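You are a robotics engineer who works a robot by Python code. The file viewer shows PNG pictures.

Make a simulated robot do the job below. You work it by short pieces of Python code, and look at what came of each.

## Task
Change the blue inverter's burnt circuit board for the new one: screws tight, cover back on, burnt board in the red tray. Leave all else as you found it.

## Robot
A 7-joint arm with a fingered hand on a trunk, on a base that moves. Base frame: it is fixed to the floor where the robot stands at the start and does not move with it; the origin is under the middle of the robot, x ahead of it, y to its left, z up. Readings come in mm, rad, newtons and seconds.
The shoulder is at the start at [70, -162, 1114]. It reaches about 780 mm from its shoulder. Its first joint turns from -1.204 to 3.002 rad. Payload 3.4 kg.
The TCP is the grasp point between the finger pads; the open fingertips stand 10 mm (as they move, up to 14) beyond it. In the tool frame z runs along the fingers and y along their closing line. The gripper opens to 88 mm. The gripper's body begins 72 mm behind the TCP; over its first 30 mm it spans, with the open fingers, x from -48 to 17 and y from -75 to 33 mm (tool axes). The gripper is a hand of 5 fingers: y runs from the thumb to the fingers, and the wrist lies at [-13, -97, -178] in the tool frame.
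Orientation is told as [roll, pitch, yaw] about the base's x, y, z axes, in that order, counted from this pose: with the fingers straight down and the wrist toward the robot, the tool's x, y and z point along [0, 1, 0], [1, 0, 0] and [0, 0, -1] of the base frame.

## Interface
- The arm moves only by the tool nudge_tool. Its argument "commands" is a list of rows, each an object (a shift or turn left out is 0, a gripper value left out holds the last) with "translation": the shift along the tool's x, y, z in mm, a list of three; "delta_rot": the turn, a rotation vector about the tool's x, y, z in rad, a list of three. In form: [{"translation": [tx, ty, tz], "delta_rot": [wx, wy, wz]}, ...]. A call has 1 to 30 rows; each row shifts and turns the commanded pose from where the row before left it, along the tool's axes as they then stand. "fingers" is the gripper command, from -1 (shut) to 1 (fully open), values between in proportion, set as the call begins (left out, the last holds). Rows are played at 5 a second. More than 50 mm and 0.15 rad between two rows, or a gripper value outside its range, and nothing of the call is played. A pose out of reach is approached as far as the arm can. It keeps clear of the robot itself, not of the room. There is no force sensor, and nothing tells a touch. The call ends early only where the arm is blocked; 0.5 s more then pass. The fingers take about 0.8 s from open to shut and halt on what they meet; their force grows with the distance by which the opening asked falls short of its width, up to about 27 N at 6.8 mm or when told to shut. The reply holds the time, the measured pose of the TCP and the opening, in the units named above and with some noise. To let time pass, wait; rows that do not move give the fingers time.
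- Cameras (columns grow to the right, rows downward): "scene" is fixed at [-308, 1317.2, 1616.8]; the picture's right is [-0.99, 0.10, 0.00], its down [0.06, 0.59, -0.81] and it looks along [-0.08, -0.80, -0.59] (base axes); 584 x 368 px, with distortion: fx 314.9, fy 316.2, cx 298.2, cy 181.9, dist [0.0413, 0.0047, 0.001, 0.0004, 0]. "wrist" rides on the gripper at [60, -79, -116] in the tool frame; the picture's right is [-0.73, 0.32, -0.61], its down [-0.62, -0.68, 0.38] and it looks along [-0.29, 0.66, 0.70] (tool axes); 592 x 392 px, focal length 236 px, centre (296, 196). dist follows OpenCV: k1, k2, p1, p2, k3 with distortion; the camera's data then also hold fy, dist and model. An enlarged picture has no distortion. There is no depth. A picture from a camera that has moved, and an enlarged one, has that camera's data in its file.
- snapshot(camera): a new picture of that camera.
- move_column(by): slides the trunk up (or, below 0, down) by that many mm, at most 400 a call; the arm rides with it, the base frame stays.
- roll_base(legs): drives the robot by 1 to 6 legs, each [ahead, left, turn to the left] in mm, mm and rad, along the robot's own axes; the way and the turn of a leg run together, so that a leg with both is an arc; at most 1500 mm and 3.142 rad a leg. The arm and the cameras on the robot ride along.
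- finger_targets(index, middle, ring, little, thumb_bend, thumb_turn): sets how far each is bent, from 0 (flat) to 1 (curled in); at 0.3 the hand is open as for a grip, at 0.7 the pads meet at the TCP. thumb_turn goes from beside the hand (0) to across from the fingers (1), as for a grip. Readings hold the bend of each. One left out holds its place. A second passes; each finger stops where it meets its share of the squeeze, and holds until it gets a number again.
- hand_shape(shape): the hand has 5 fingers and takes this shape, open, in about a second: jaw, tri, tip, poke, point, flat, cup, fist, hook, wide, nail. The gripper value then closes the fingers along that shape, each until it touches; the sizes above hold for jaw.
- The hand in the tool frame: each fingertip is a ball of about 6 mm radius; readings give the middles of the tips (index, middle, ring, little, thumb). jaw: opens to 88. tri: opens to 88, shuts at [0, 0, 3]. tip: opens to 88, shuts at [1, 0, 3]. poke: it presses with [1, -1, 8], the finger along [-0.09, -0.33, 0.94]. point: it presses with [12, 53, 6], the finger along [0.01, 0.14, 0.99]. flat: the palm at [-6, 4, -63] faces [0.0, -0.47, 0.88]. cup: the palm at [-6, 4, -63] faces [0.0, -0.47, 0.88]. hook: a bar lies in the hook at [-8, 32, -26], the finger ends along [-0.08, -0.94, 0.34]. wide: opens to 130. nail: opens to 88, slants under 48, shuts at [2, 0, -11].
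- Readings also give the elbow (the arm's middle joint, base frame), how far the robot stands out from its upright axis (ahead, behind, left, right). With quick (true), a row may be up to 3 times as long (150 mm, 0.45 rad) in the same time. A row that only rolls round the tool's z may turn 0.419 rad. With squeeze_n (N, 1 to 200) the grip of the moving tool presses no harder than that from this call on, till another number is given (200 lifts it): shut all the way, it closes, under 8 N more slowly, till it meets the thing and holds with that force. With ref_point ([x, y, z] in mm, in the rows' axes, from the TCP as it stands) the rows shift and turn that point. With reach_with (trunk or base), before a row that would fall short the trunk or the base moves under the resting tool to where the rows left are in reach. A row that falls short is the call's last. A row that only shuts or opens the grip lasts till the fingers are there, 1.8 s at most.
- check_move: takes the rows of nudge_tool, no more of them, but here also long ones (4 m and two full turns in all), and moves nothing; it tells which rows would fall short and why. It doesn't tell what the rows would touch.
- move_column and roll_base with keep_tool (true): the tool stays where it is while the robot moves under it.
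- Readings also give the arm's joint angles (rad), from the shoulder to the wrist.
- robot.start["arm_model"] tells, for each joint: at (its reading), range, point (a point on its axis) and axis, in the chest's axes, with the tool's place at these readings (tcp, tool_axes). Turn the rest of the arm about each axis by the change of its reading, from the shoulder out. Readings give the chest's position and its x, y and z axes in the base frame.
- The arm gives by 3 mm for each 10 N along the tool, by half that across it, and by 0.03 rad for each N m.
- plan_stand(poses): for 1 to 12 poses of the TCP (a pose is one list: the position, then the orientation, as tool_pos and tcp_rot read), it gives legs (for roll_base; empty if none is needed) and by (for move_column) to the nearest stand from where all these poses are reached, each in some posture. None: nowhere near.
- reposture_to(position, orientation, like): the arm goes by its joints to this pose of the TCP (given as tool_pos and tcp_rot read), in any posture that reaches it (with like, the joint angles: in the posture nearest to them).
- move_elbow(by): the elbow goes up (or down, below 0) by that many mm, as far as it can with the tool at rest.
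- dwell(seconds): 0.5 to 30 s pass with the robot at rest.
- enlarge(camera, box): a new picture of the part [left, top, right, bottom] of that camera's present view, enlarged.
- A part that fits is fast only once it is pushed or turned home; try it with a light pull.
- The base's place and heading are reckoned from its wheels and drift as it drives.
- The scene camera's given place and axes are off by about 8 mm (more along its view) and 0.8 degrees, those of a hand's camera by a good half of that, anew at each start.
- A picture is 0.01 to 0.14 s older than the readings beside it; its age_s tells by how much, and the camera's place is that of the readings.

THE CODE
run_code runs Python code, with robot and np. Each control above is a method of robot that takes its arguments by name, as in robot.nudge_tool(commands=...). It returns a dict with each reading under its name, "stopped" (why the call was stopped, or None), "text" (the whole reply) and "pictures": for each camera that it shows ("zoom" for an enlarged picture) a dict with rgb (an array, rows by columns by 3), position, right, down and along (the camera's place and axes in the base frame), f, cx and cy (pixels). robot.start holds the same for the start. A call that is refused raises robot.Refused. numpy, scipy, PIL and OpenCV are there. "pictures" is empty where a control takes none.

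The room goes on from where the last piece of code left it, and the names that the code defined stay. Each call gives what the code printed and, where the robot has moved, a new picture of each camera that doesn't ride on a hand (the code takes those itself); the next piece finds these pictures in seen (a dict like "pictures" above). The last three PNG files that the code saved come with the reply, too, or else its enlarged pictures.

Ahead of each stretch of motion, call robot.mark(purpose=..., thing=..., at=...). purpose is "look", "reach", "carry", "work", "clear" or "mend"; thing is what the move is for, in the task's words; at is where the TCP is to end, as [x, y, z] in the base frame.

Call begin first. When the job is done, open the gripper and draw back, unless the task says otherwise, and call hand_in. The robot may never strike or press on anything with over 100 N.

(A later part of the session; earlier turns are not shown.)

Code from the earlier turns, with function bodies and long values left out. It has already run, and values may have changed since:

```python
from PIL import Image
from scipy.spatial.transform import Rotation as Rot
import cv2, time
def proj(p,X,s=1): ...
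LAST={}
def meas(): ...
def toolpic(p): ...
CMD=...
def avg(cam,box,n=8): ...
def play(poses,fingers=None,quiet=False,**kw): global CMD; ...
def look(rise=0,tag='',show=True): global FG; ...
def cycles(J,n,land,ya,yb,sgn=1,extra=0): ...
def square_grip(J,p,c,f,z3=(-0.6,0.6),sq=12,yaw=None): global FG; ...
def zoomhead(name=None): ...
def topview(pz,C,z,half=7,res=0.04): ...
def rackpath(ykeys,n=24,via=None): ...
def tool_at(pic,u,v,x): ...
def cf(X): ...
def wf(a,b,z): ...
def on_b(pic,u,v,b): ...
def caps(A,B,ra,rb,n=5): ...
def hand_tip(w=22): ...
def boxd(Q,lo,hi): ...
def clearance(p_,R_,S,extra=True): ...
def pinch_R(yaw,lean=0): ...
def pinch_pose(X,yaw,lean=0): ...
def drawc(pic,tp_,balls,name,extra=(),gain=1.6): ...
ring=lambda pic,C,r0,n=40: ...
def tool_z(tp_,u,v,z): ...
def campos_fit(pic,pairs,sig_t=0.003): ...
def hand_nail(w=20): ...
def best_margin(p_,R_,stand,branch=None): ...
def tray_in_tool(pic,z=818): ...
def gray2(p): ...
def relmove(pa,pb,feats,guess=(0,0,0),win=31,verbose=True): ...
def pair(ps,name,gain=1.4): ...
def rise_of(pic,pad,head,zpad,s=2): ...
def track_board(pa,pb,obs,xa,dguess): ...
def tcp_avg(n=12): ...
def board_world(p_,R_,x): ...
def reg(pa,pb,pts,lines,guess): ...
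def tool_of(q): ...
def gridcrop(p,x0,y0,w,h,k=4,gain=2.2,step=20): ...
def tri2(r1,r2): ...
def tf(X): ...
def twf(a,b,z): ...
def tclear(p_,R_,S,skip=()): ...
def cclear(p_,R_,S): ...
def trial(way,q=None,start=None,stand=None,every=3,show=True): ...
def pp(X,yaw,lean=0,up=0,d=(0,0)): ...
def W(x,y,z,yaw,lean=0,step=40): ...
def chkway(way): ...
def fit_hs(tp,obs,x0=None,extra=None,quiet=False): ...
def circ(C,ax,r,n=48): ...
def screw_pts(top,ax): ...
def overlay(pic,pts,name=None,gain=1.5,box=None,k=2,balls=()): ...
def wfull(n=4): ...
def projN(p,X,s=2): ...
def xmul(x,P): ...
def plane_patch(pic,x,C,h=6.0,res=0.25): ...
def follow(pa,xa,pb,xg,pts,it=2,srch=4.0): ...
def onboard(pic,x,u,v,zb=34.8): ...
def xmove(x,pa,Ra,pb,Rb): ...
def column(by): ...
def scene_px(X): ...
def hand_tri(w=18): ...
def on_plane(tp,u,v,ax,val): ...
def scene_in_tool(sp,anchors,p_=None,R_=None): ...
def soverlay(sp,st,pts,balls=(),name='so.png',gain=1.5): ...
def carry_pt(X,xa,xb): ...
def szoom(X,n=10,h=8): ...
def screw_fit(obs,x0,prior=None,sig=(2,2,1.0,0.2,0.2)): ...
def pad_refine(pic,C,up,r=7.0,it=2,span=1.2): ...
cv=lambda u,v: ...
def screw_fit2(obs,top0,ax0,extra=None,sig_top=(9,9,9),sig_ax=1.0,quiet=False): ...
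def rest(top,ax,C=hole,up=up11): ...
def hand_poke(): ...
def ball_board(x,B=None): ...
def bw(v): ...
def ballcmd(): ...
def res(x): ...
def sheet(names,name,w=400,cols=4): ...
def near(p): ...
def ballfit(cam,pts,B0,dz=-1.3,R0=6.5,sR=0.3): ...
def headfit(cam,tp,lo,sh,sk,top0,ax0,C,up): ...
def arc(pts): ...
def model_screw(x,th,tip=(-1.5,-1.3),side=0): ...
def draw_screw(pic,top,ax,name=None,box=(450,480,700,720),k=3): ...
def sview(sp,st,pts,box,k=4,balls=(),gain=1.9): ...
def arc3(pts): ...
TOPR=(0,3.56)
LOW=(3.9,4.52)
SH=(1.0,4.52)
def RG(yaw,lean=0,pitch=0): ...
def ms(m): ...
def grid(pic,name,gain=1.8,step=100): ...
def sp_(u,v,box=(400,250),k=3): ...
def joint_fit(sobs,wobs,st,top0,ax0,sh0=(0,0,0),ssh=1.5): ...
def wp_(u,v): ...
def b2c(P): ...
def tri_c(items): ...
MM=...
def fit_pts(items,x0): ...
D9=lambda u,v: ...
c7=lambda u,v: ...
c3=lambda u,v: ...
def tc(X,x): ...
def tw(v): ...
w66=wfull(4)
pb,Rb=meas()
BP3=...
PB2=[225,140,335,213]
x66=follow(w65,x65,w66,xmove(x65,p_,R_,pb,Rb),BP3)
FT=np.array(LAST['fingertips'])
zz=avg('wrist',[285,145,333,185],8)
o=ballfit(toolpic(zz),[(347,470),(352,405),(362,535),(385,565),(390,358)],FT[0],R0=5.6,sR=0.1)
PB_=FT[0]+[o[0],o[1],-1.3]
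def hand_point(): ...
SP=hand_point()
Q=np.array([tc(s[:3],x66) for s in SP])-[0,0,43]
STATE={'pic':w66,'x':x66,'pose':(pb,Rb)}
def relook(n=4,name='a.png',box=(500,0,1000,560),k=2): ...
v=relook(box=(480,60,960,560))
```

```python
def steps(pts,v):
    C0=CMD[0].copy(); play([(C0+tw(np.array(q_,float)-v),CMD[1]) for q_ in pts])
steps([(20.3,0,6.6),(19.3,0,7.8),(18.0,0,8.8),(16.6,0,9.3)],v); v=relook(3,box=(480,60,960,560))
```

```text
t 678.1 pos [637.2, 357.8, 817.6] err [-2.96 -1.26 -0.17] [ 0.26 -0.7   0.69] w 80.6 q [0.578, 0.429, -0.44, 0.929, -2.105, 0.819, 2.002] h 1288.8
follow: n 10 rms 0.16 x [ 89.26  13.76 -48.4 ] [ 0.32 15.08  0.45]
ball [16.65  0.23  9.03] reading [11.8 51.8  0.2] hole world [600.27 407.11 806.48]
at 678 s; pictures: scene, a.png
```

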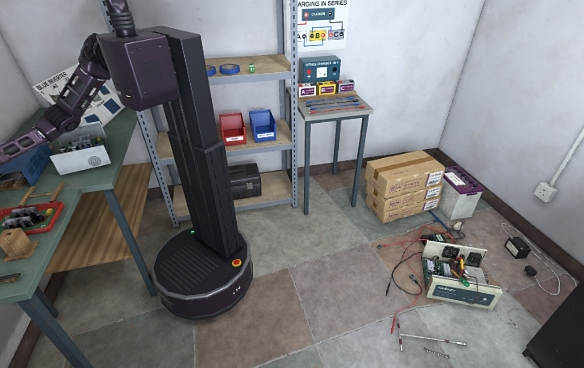

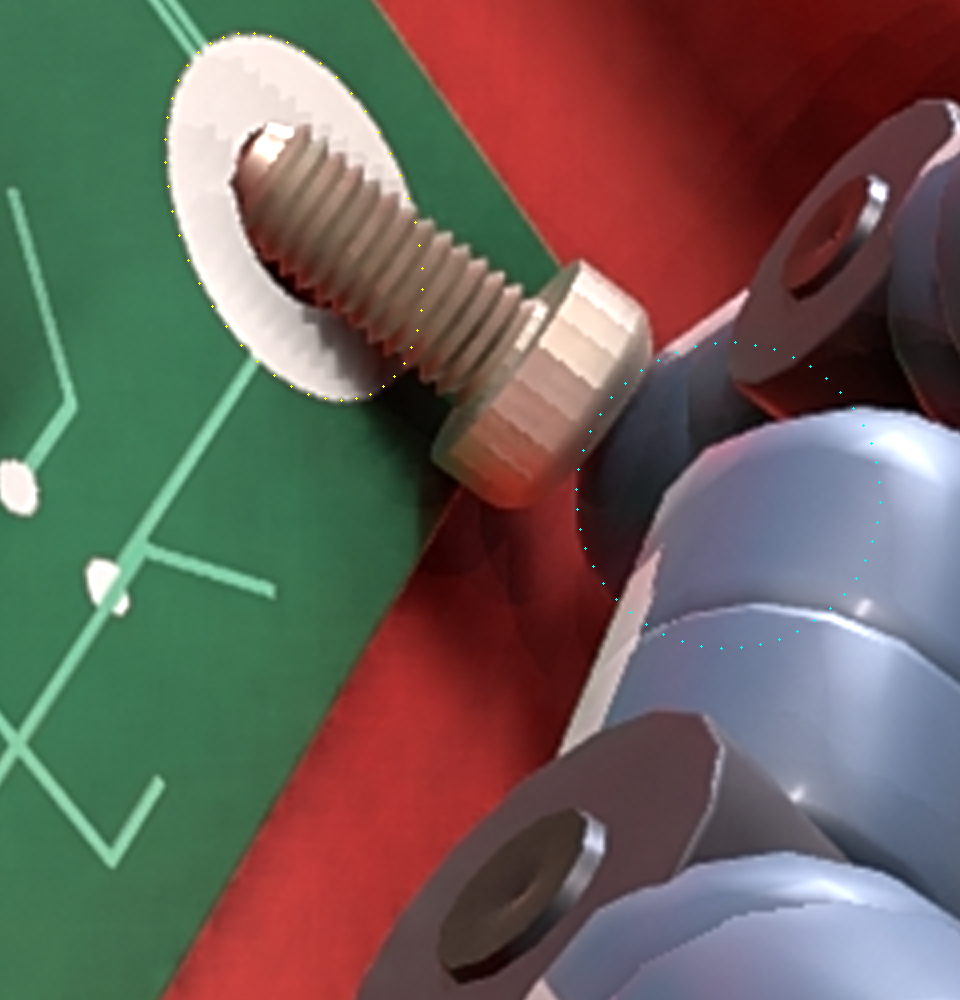

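```python
import inspect
print(v,STATE, CMD, meas())
```

```text
[16.65  0.23  9.03] {'pic': {'position': array([562.9, 268. , 914.3]), 'right': array([0.5 , 0.39, 0.77]), 'down': array([ 0.79, -0.58, -0.22]), 'along': array([ 0.36,  0.71, -0.6 ]), 'f': 236.0, 'cx': 296.0, 'cy': 196.0, 'age_s': 0.036, 'rgb': array([[[ 30.67,  34.  ,  25.33],
        [ 30.  ,  34.33,  24.33],
        [ 29.  ,  34.  ,  23.33],
        ...,
        [168.  , 161.67, 171.67],
        [176.67, 169.33, 180.  ],
        [180.  , 172.67, 183.33]],

       [[ 30.67,  34.67,  26.33],
        [ 28.67,  33.  ,  23.33],
        [ 29.33,  34.67,  24.  ],
        ...,
        [179.33, 172.67, 183.  ],
        [179.33, 172.33, 183.  ],
        [178.33, 171.  , 182.  ]],

       [[ 29.  ,  33.  ,  24.  ],
        [ 28.67,  33.67,  24.  ],
        [ 28.33,  33.33,  23.33],
        ...,
        [180.  , 173.  , 184.  ],
        [180.  , 173.33, 184.33],
        [180.  , 173.33, 184.33]],

       ...,

       [[ 69.  ,  76.33,  70.  ],
        [ 68.  ,  76.  ,  69.33],
        [ 68.  ,  76.33,  69.67],
        ...,
        [  3.67,   4.67,   4.67],
        [  3.67,   4.33,   4.33],
        [  3.33,   4.  ,   4.  ]],

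       [[ 68.67,  76.  ,  69.33],
        [ 68.67,  76.67,  70.33],
        [ 69.33,  77.67,  71.  ],
        ...,
        [  5.33,   5.67,   6.  ],
        [  5.67,   6.33,   6.67],
        [  3.67,   4.  ,   3.67]],

       [[ 68.33,  76.33,  69.33],
        [ 68.67,  76.67,  70.  ],
        [ 69.33,  77.67,  70.67],
        ...,
        [  5.33,   6.  ,   6.33],
        [  5.33,   6.33,   6.33],
        [  5.33,   5.67,   6.  ]]], shape=(392, 592, 3), dtype=float32)}, 'x': array([ 89.26,  13.76, -48.4 ,   0.01,   0.26,   0.01]), 'pose': (array([637.2, 357.8, 817.6]), array([[-0.96, -0.13,  0.25],
       [-0.13,  0.99,  0.04],
       [-0.25,  0.  , -0.97]])), 'k': {'position': array([562.9, 268. , 914.3]), 'right': array([0.5 , 0.39, 0.77]), 'down': array([ 0.79, -0.58, -0.22]), 'along': array([ 0.36,  0.71, -0.6 ]), 'f': 1267.4, 'cx': 381.9, 'cy': 300.7, 'age_s': 0.036, 'rgb': array([[[134. , 130. , 137.8],
        [131.8, 128. , 136. ],
        [131.2, 127.6, 135.6],
        ...,
        [ 42. ,  43. ,  36. ],
        [ 42.2,  43.4,  36.4],
        [ 43.2,  44.6,  37.6]],

       [[130.8, 126.6, 134.6],
        [130.2, 126. , 134.4],
        [129.8, 125.8, 134.2],
        ...,
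        [ 43.8,  44.6,  38. ],
        [ 43.2,  44. ,  37.6],
        [ 42.4,  43. ,  37. ]],

       [[130.2, 126. , 134.6],
        [130.2, 126. , 134.4],
        [131.8, 127.6, 136.2],
        ...,
        [ 40.4,  40. ,  35.2],
        [ 38.4,  38. ,  33.4],
        [ 37.6,  36.8,  32.4]],

       ...,

       [[ 27.6,  48.8,  33.6],
        [ 28. ,  49.2,  33.8],
        [ 27.4,  48.6,  33. ],
        ...,
        [ 66.4,  51.6,  50. ],
        [ 66.8,  52.2,  50.6],
        [ 65.8,  51.2,  49.6]],

       [[ 28.6,  49.6,  34.6],
        [ 27.8,  48.8,  33.4],
        [ 27.6,  48.8,  33.2],
        ...,
        [ 66.8,  51.8,  50. ],
        [ 66.6,  51.4,  49.8],
        [ 66. ,  51.6,  49.8]],

       [[ 28.6,  49.6,  35. ],
        [ 28.4,  49.4,  34. ],
        [ 28.2,  49.2,  33.2],
        ...,
        [ 66.4,  51. ,  49.6],
        [ 66.6,  51.4,  50. ],
        [ 66.4,  51.4,  50.2]]], shape=(392, 592, 3), dtype=float32)}} [array([640.16, 359.06, 817.77]), array([[-0.96, -0.12,  0.24],
       [-0.12,  0.99,  0.03],
       [-0.24,  0.  , -0.97]])] (array([637.2, 357.8, 817.6]), array([[-0.96, -0.13,  0.25],
       [-0.13,  0.99,  0.04],
       [-0.25,  0.  , -0.97]]))
at 678 s; pictures: none, as the robot has not moved
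```

```python
v=relook(3,box=(480,60,960,560))
w_=wfull(3); grid(w_,'b.png',1.6)
```

```text
follow: n 10 rms 0.14 x [ 89.2   13.75 -48.34] [ 0.32 15.07  0.45]
ball [16.58  0.22  9.06] reading [11.8 51.8  0.2] hole world [600.34 407.11 806.44]
at 678 s; pictures: a.png, b.png
```

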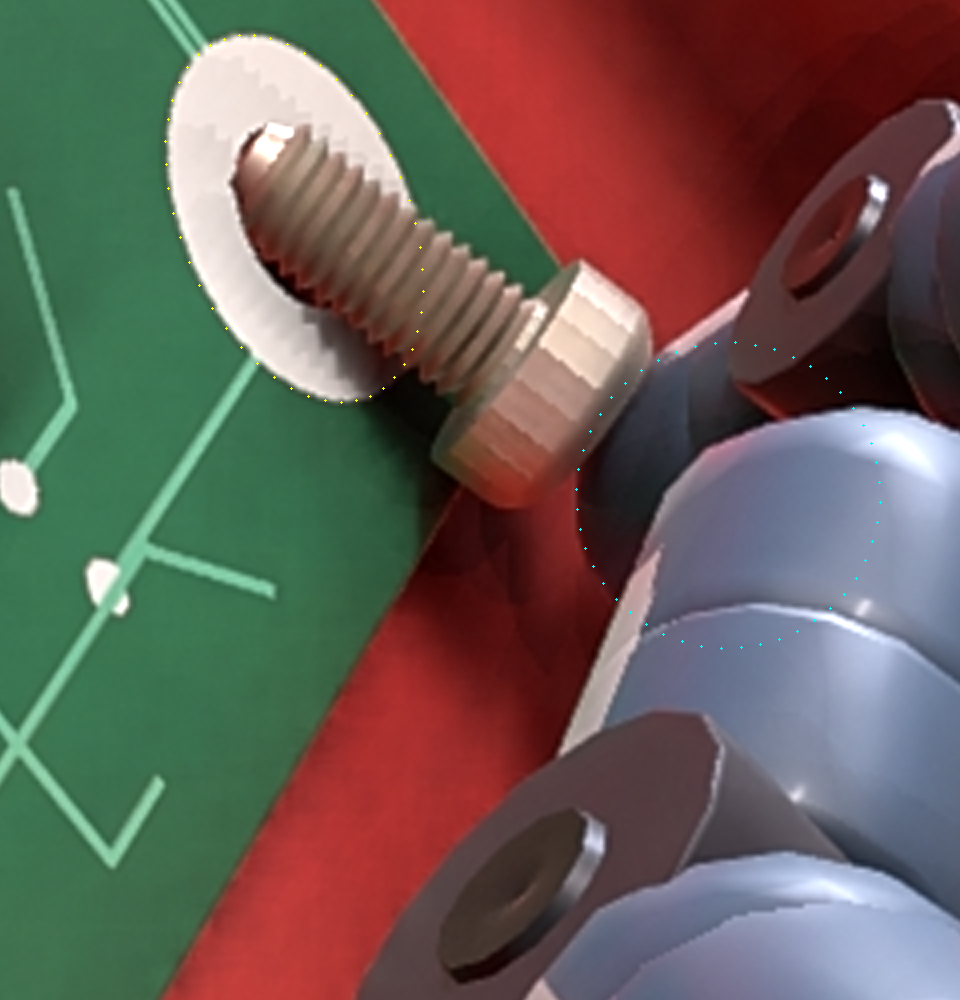

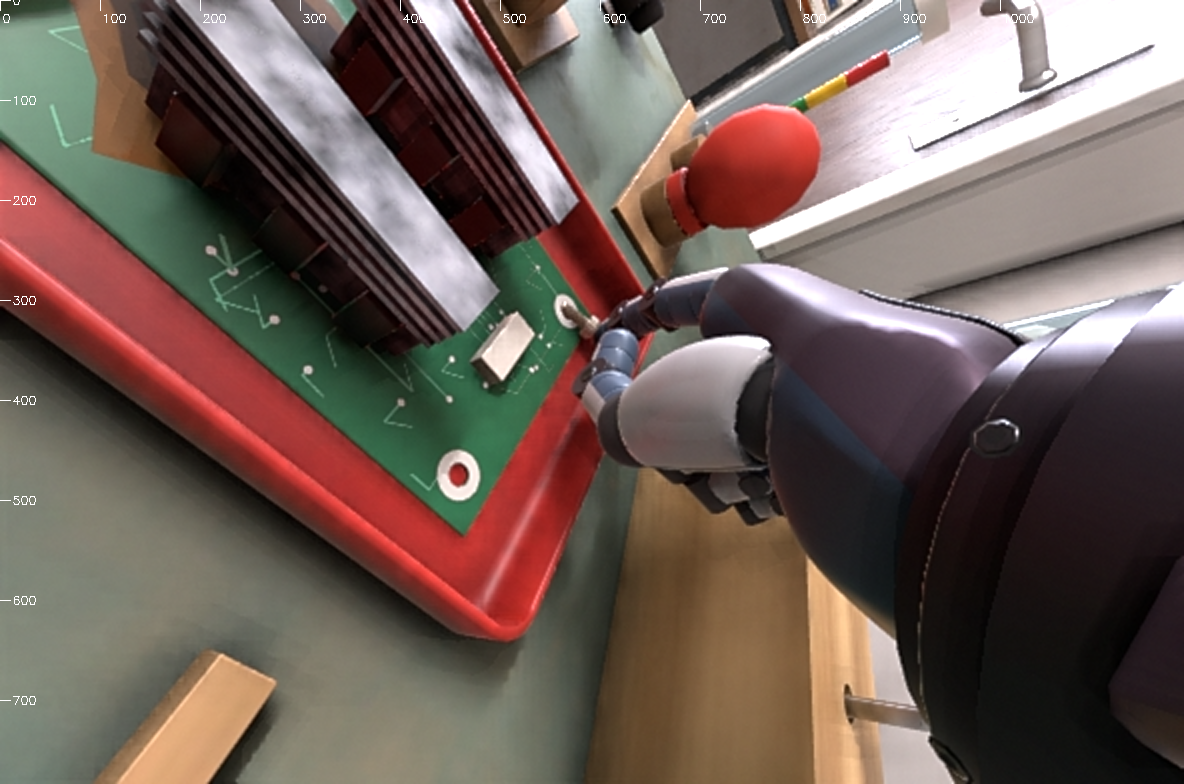

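```python
robot.mark(purpose='mend',thing='screw',at=[632,357,823])
steps([(15.3,0.2,10.3),(14.3,0.2,11.8),(13.0,0.2,13.2),(11.6,0.2,14.4)],v)
v=relook(3,box=(480,60,960,560))
```

```text
t 679.4 pos [633.4, 357.5, 821.8] err [-1.82 -0.96 -1.31] [ 0.26 -0.64  0.69] w 0.0 q [0.555, 0.443, -0.442, 0.991, -2.129, 0.833, 2.053] h 1288.8
follow: n 11 rms 0.24 x [ 85.96  13.84 -42.66] [ 0.31 15.02  0.18]
ball [12.14  0.73 13.64] reading [11.5 52.8  0.6] hole world [600.85 407.8  806.05]
at 680 s; pictures: scene, a.png
```

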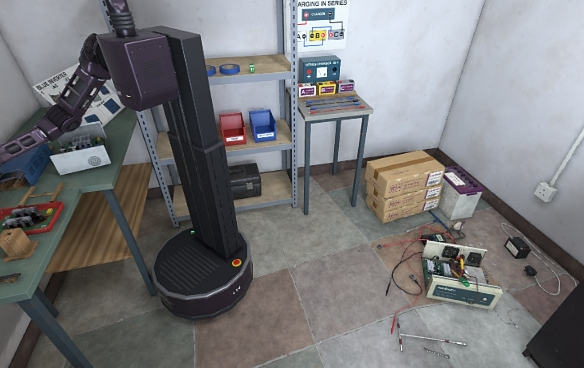

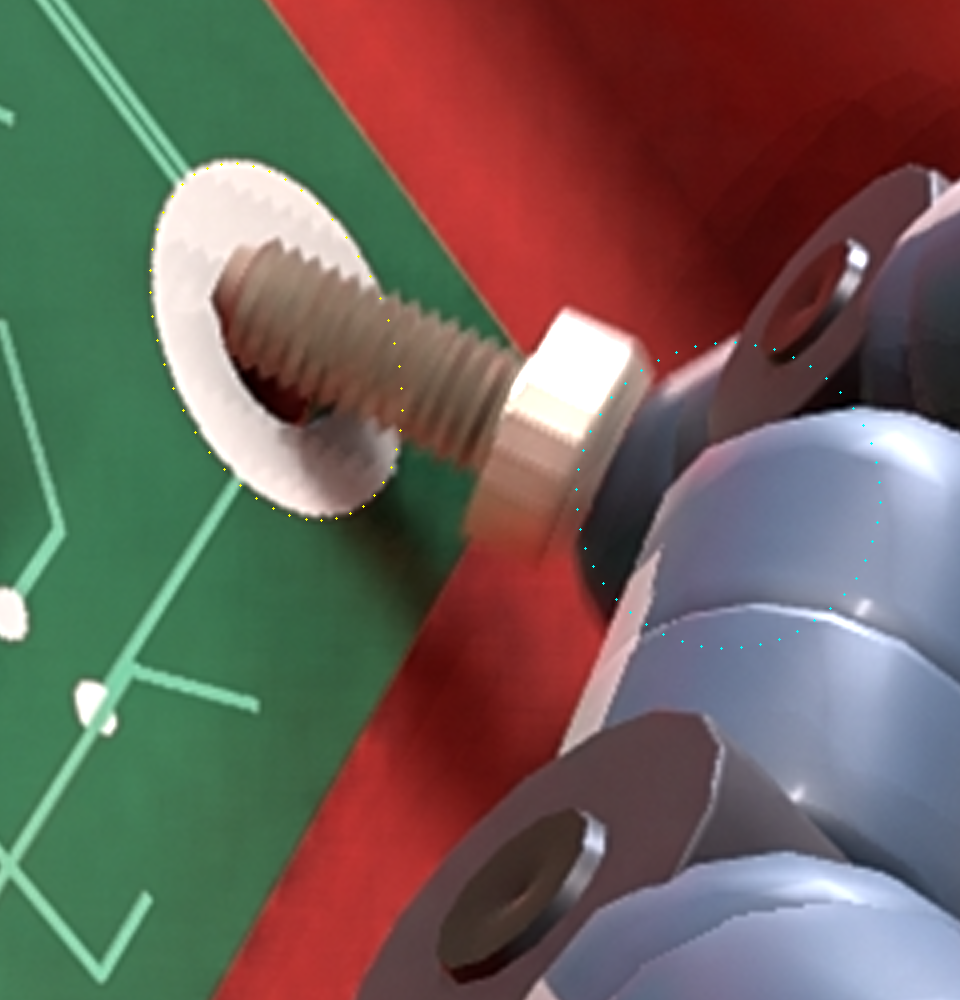

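```python
def sfit(low=(),sh=(),top=(),shank=(),tipr=(),box=(480,60),el0=40,name='a.png',k=2,bx=(480,60,960,560)):
    x=STATE['x']; Rx=Rot.from_rotvec(x[3:]).as_matrix(); cam=toolpic(STATE['k'])
    P=lambda q:(box[0]+q[0]/k,box[1]+q[1]/k)
    obs=[(cam,LOW,P(q),2) for q in low]+[(cam,SH,P(q),3) for q in sh]+[(cam,TOPR,P(q),2) for q in top]+[(cam,'shank',P(q),3) for q in shank]+[(cam,(15.1,2.3),P(q),4) for q in tipr]
    # board->tool
    def bt(a,b,h): return xmul(x,np.array([[-a-68.5,40.75-b,34.8-h]]))[0]
    tip0=bt(-2,0,0); top0=bt(-2+15.78*np.cos(np.radians(el0)),0,15.78*np.sin(np.radians(el0)))
    def extra(t,a):
        q=tc(t-a*15.78,x); return [q[1]/1.0,(q[2]+0.3)/1.2,(q[0]+1.3)/1.5]
    t,a=screw_fit2(obs,top0,top0-tip0,extra=extra,quiet=False)
    T=tc(t,x); Tp=tc(t-a*15.78,x); d=(T-Tp)/15.78
    print('top',T,'tip',Tp,'elev %.1f lat %.1f'%(np.degrees(np.arctan2(d[2],d[0])),np.degrees(np.arcsin(d[1]))))
    B=tc(PB_,x); r=B-T; print('ball above face %.2f'%(r@d),'offset on face',r-(r@d)*d)
    overlay(STATE['k'],screw_pts(t,a),name,1.8,bx,k,[(PB_,5.65)]); return T,d
T_,d_=sfit(low=[(567,309),(530,355),(503,415),(480,480),(466,530)],sh=[(640,340),(600,430),(565,510)],shank=[(400,295),(500,340),(420,440),(470,468),(300,248)],tipr=[(235,315),(255,265)])
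```

```text
top [16.98 54.56  2.48] axis [-0.91  0.   -0.41] tip [31.37 54.52  8.96] res [-0.3 -0.6 -0.4  0.4 -0.7 -0.7  0.7  0.4 -0.4 -0.5 -1.1 -0.3 -0.1  0.7  0.5  0.1  0.   0.1 -0.  -0.  -0.4 -0.3 -0.8]
top [ 9.67 -0.39  9.28] tip [-2.55 -0.36 -0.71] elev 39.3 lat -0.1
ball above face 4.67 offset on face [-1.14  1.14  1.4 ]
at 680 s; pictures: a.png
```

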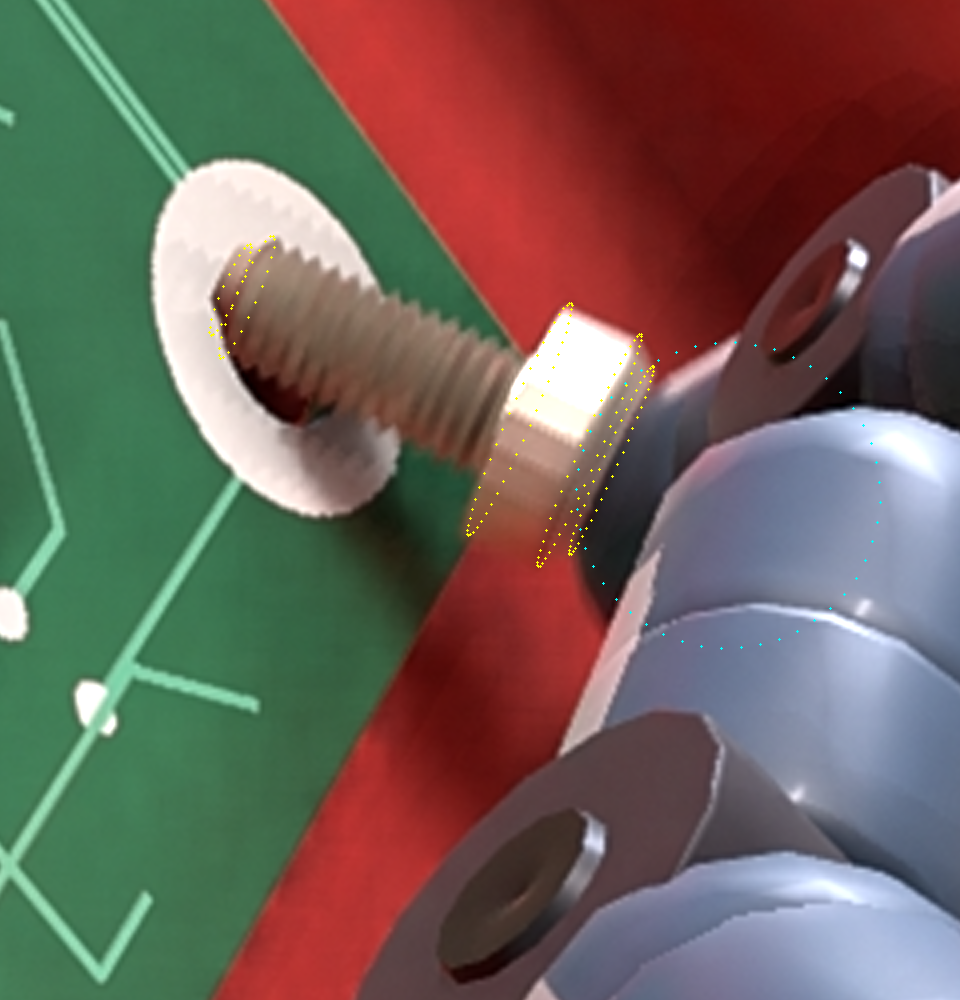

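```python
robot.mark(purpose='mend',thing='screw',at=[627,357,826])
steps([(10.8,0.6,15.0),(9.3,0.6,16.3),(7.8,0.55,17.3),(6.3,0.5,18.0)],v)
v=relook(3,box=(480,60,960,560))
```

```text
t 680.8 pos [626.4, 355.7, 826.2] err [-3.   -2.26 -1.27] [ 0.38 -0.68  0.69] w 80.6 q [0.531, 0.457, -0.443, 1.059, -2.154, 0.846, 2.105] h 1288.8
follow: n 11 rms 0.31 x [ 80.95  13.84 -36.15] [ 0.41 15.06  0.12]
ball [ 5.66  0.81 18.77] reading [12.2 53.1 -0.1] hole world [600.25 406.9  805.37]
at 681 s; pictures: scene, a.png
```

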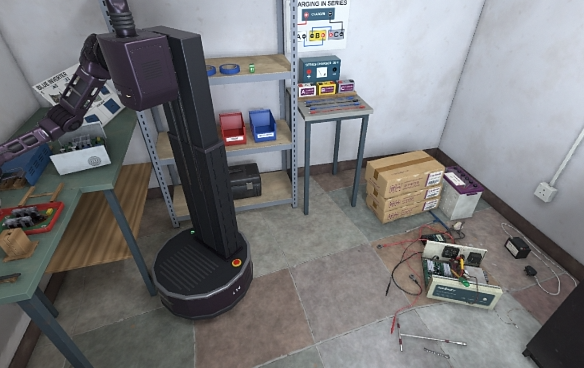

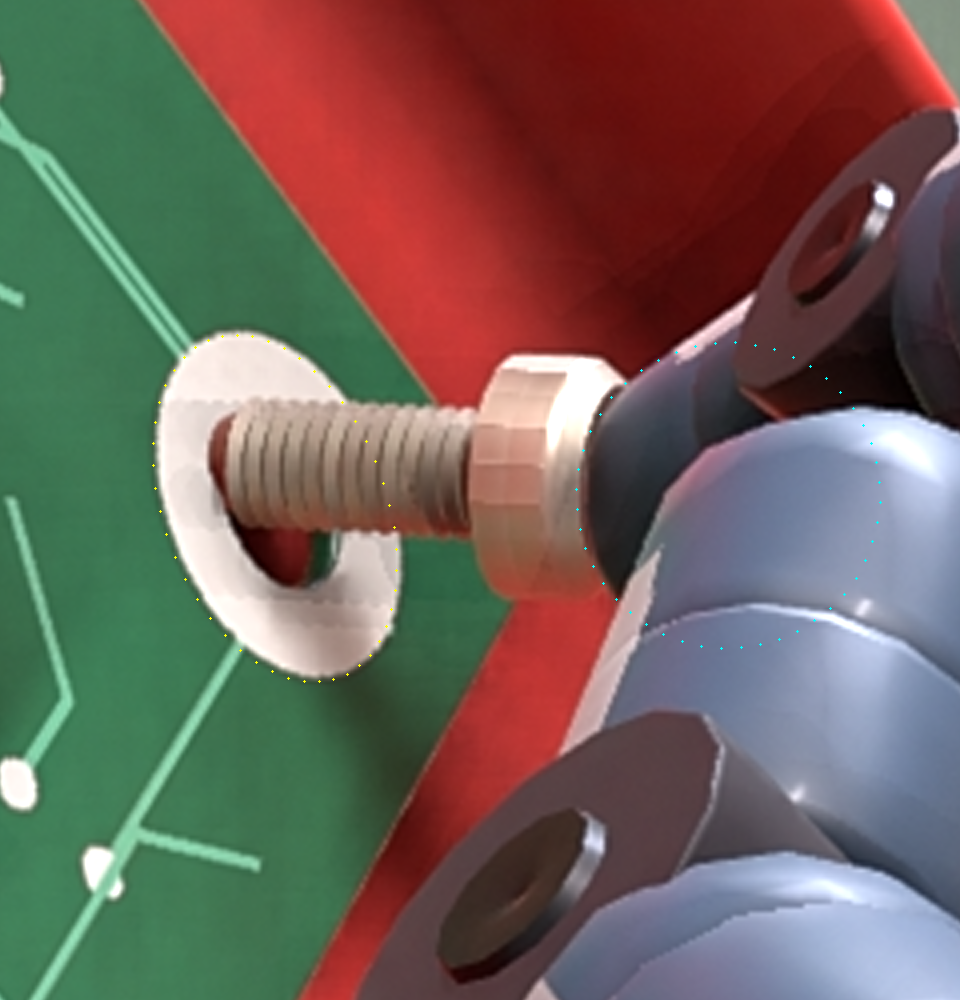

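```python
T_,d_=sfit(low=[(505,358),(480,400),(469,460),(472,530),(490,585)],sh=[(560,380),(546,440),(545,510),(560,575)],shank=[(300,400),(400,405),(450,408),(300,531),(400,535),(450,537)],tipr=[(226,470),(232,425)],el0=68)
```

```text
top [16.44 54.48  3.08] axis [-0.62  0.02 -0.78] tip [26.22 54.21 15.45] res [-0.2 -0.2 -0.1 -0.1 -0.8 -0.2  0.3  0.6  0.5  0.2 -0.1 -0.3 -0.1 -0.1 -0.1  0.4  0.2  0.   0.   0.1 -0.  -0.  -0.1 -0.2 -0.7]
top [ 3.87 -0.26 13.97] tip [-2.36 -0.06 -0.53] elev 66.8 lat -0.7
ball above face 5.10 offset on face [-0.23  1.13  0.11]
at 681 s; pictures: a.png
```

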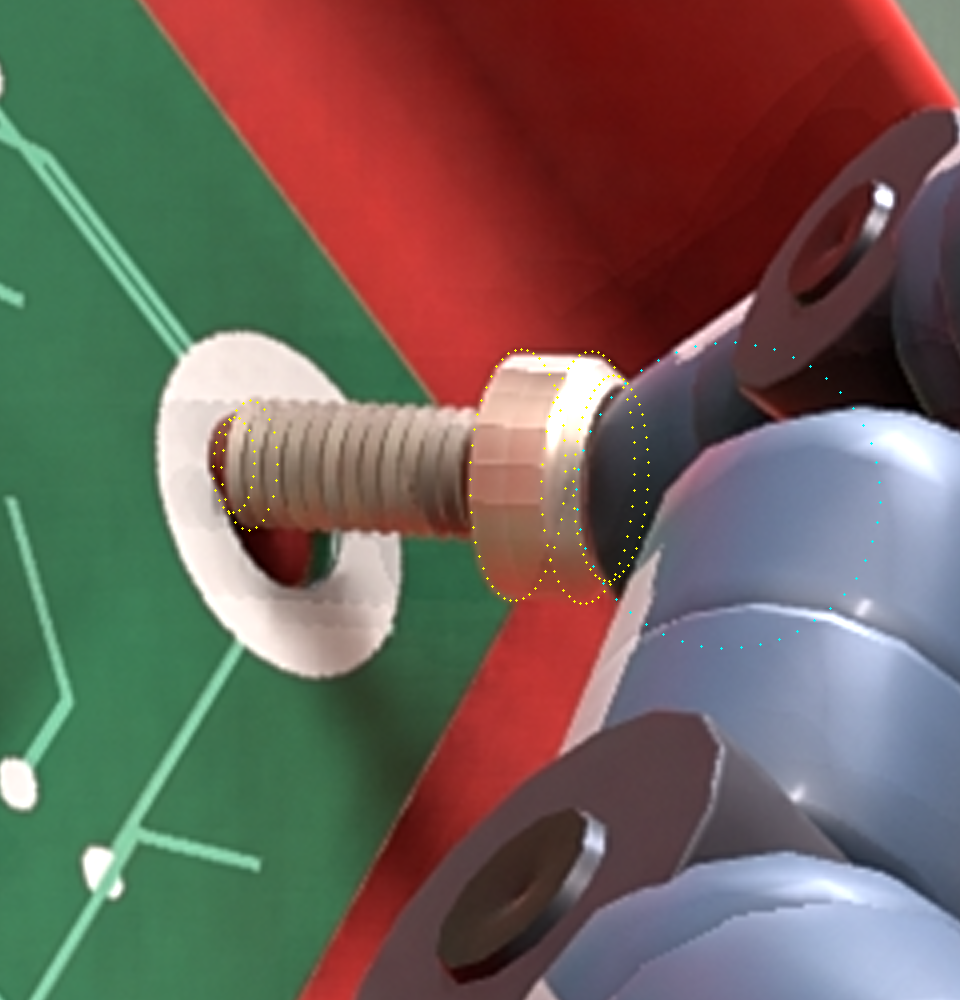

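```python
robot.mark(purpose='mend',thing='screw',at=[621,355,827])
steps([(4.3,0.8,19.0),(2.9,0.8,19.2),(1.6,0.8,19.25),(0.6,0.8,19.25)],v)
v=relook(3,box=(480,60,960,560))
```

```text
t 682.0 pos [622.0, 355.6, 827.7] err [-2.39 -1.73 -0.25] [ 0.44 -0.73  0.74] w 0.0 q [0.515, 0.464, -0.443, 1.094, -2.168, 0.85, 2.131] h 1288.8
follow: n 10 rms 0.22 x [ 76.68  14.04 -33.68] [ 0.48 15.12  0.09]
ball [ 0.91  1.05 20.16] reading [11.2 53.3  0.3] hole world [600.46 407.63 805.49]
at 682 s; pictures: scene, a.png
```

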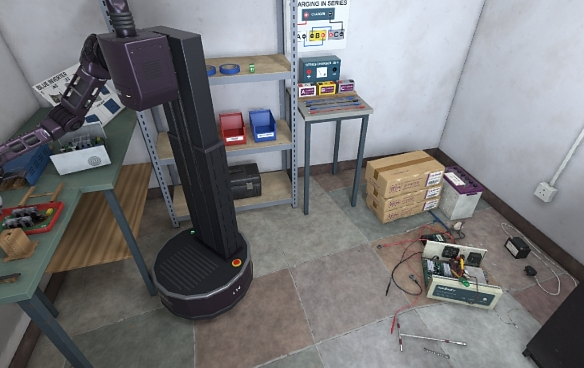

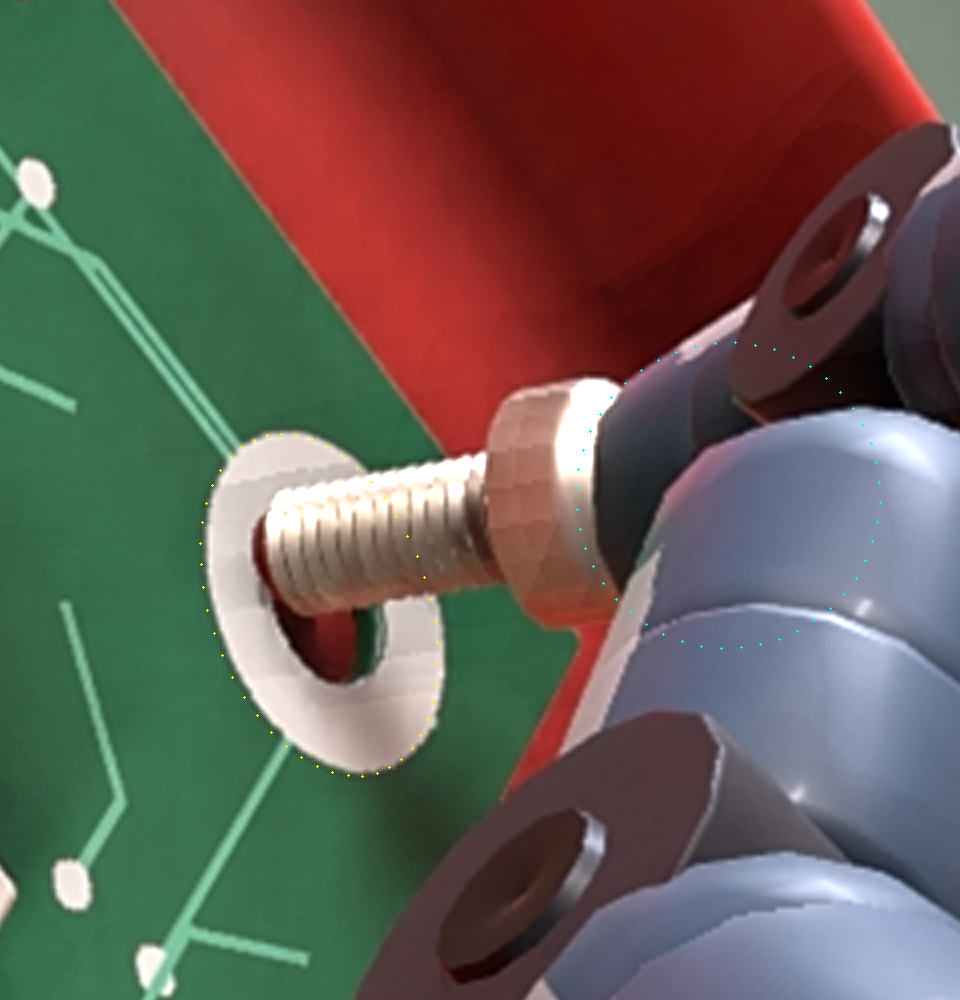

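```python
T_,d_=sfit(low=[(520,392),(497,415),(486,460),(490,520),(505,580),(535,620)],sh=[(570,395),(555,440),(558,500),(575,565)],shank=[(330,482),(400,468),(460,456),(350,609),(420,594),(480,585)],tipr=[(265,540),(274,500)],el0=80)
```

```text
top [15.12 55.35  3.72] axis [-0.45  0.05 -0.89] tip [22.22 54.48 17.79] res [-0.3 -0.1 -0.   0.2 -0.6 -0.4  0.1  0.1  0.4  0.3 -0.2  0.1  0.3  0.3 -0.3 -0.2  0.3  0.1  0.   0.1  0.  -0.  -0.  -0.2 -0.  -0.9]
top [ 0.57 -0.91 15.09] tip [-2.61 -0.16 -0.35] elev 78.4 lat -2.7
ball above face 4.94 offset on face [-0.65  2.19  0.24]
at 682 s; pictures: a.png
```

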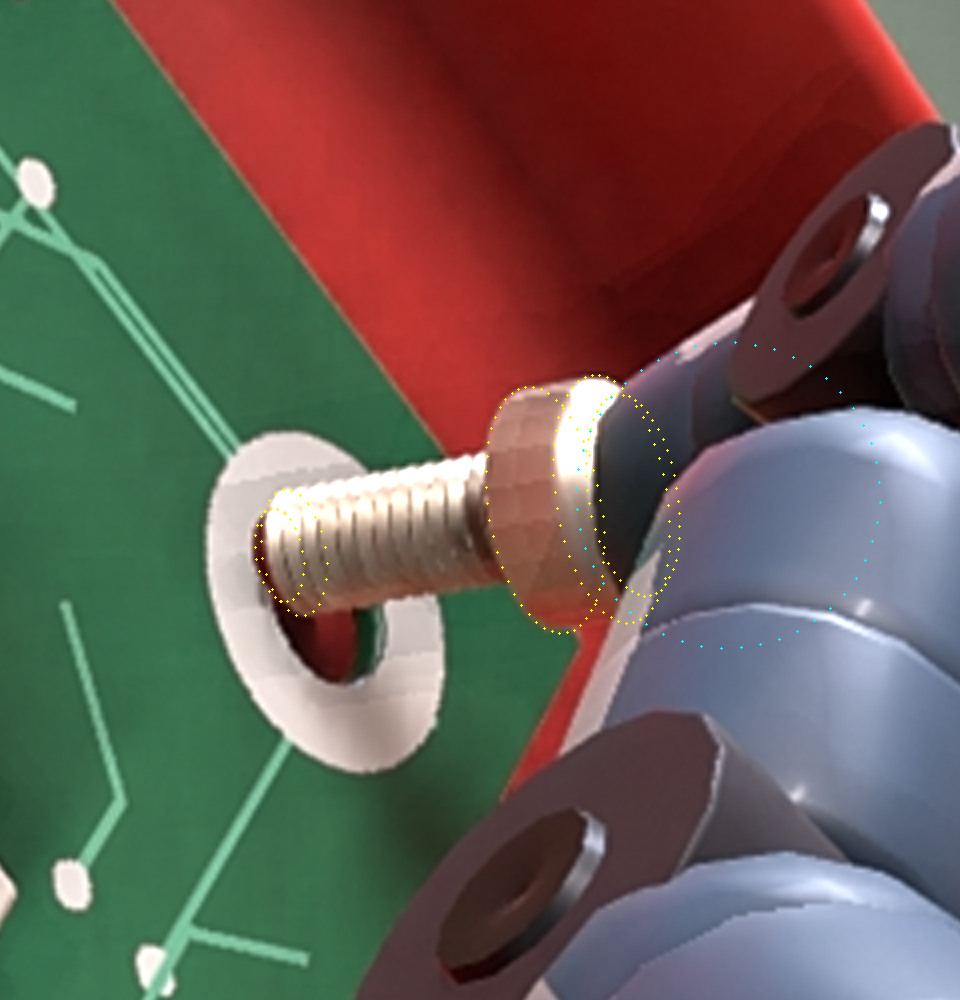

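```python
x=STATE['x']; cam=toolpic(STATE['pic'])
hp=xmul(x,np.array([MM['pFL']]))[0]; c=proj(cam,hp+np.array([-2.5,0,-5]),1); print(c)
bx=[int(c[0]-24),int(c[1]-16),int(c[0]+24),int(c[1]+16)]
z=avg('wrist',bx,14); print(z['rgb'].shape,z['f'])
im=np.clip(255*(z['rgb']/255*1.5)**0.8,0,255).astype(np.uint8)
Image.fromarray(cv2.resize(im,None,fx=2.5,fy=2.5,interpolation=cv2.INTER_CUBIC)).save('a.png')
ZK=z
```

```text
[290.06 172.94]
(392, 592, 3) 2891.3
at 682 s; pictures: a.png
```

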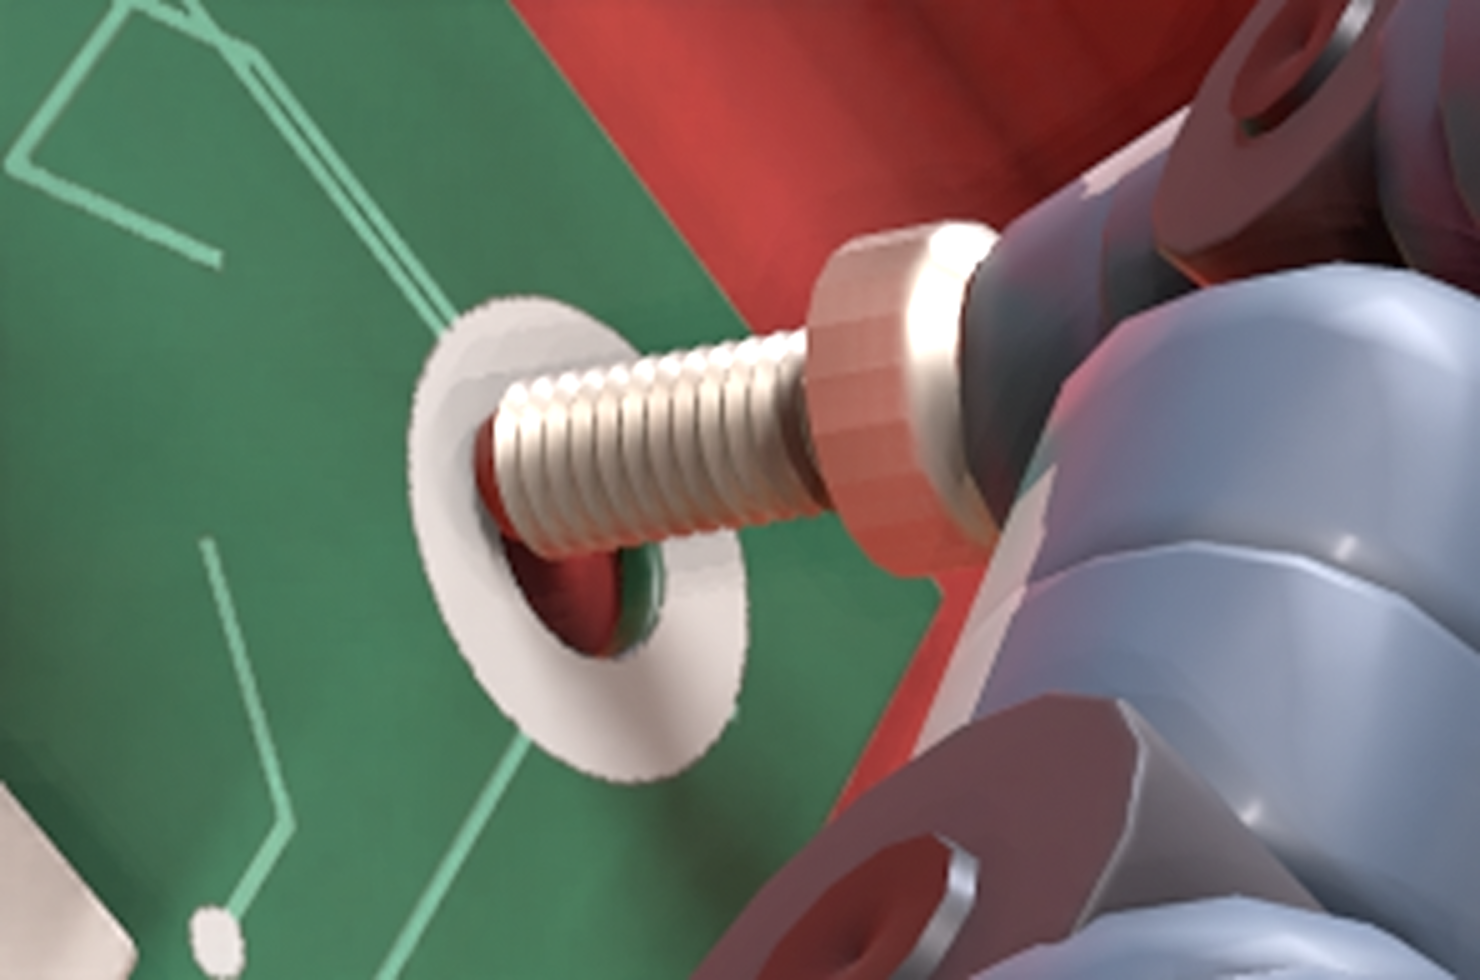

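```python
robot.mark(purpose='mend',thing='screw',at=[617,351,827])
print(v)
steps([(-0.4,1.6,19.9),(-1.8,2.6,19.8),(-3.0,3.7,19.75),(-4.0,4.8,19.7)],v)
v=relook(3,box=(480,100,960,560))
```

```text
[ 0.91  1.05 20.16]
t 683.5 pos [615.3, 350.5, 828.2] err [-4.68 -2.49  0.71] [ 0.42 -0.56  0.74] w 80.5 q [0.489, 0.475, -0.442, 1.136, -2.178, 0.855, 2.154] h 1288.8
follow: n 9 rms 0.16 x [ 70.97  18.02 -32.76] [ 0.46 14.95  0.13]
ball [-4.89  5.   19.32] reading [12.  51.4  0.3] hole world [598.99 407.22 806.83]
at 684 s; pictures: scene, a.png
```

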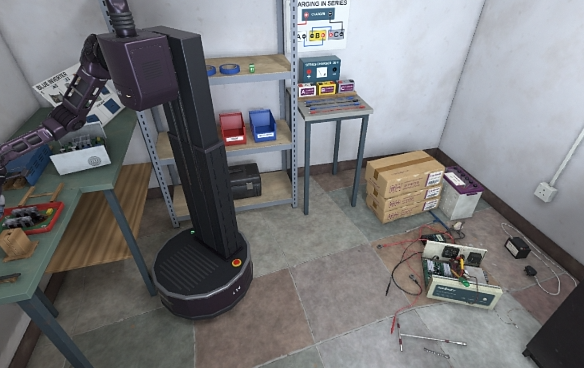

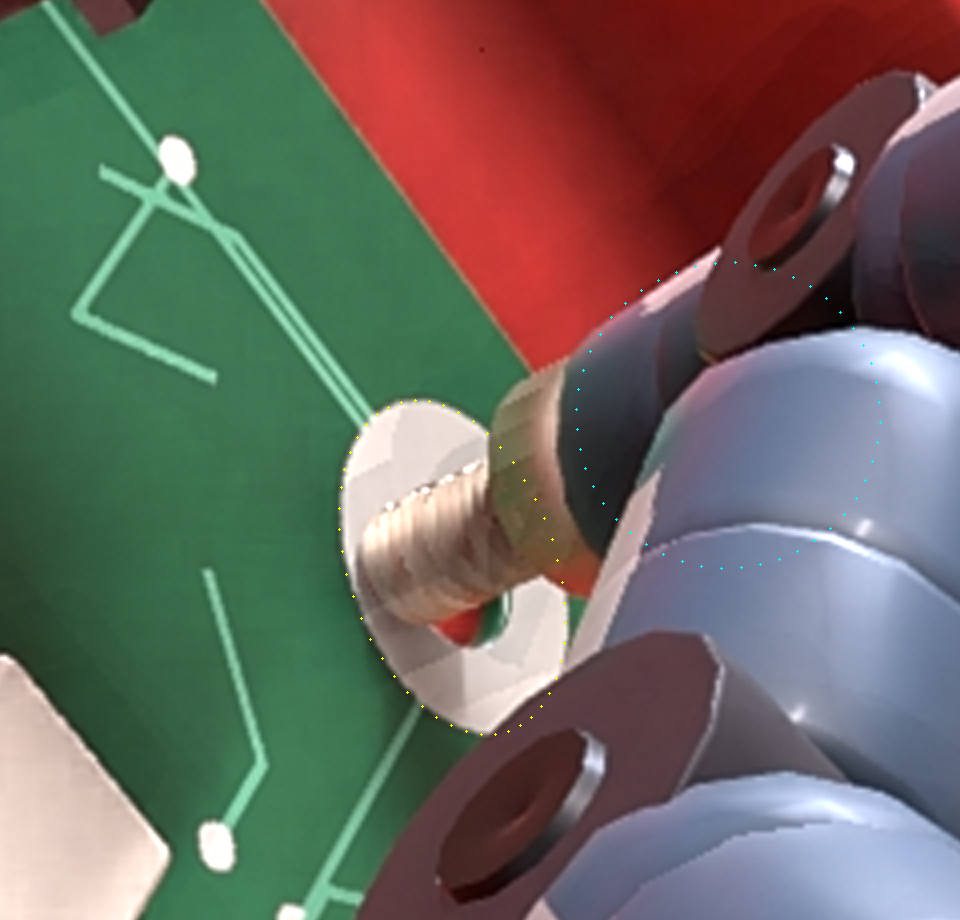

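```python
v=relook(3,box=(480,100,960,560))
x=STATE['x']; cam=toolpic(STATE['pic'])
hp=xmul(x,np.array([MM['pFL']]))[0]; c=proj(cam,hp+np.array([-2.5,0,-5]),1); print(c)
bx=[int(c[0]-24),int(c[1]-16),int(c[0]+24),int(c[1]+16)]
z=avg('wrist',bx,8); print(z['rgb'].shape,z['f'])
im=np.clip(255*(z['rgb']/255*1.5)**0.8,0,255).astype(np.uint8)
Image.fromarray(cv2.resize(im,None,fx=2.5,fy=2.5,interpolation=cv2.INTER_CUBIC)).save('b.png')
ZK=z
```

```text
follow: n 9 rms 0.14 x [ 71.03  18.   -32.69] [ 0.45 14.95  0.15]
ball [-4.86  4.96 19.39] reading [12.  51.4  0.3] hole world [598.96 407.19 806.76]
[296.1  174.98]
(392, 592, 3) 2891.3
at 684 s; pictures: a.png, b.png
```

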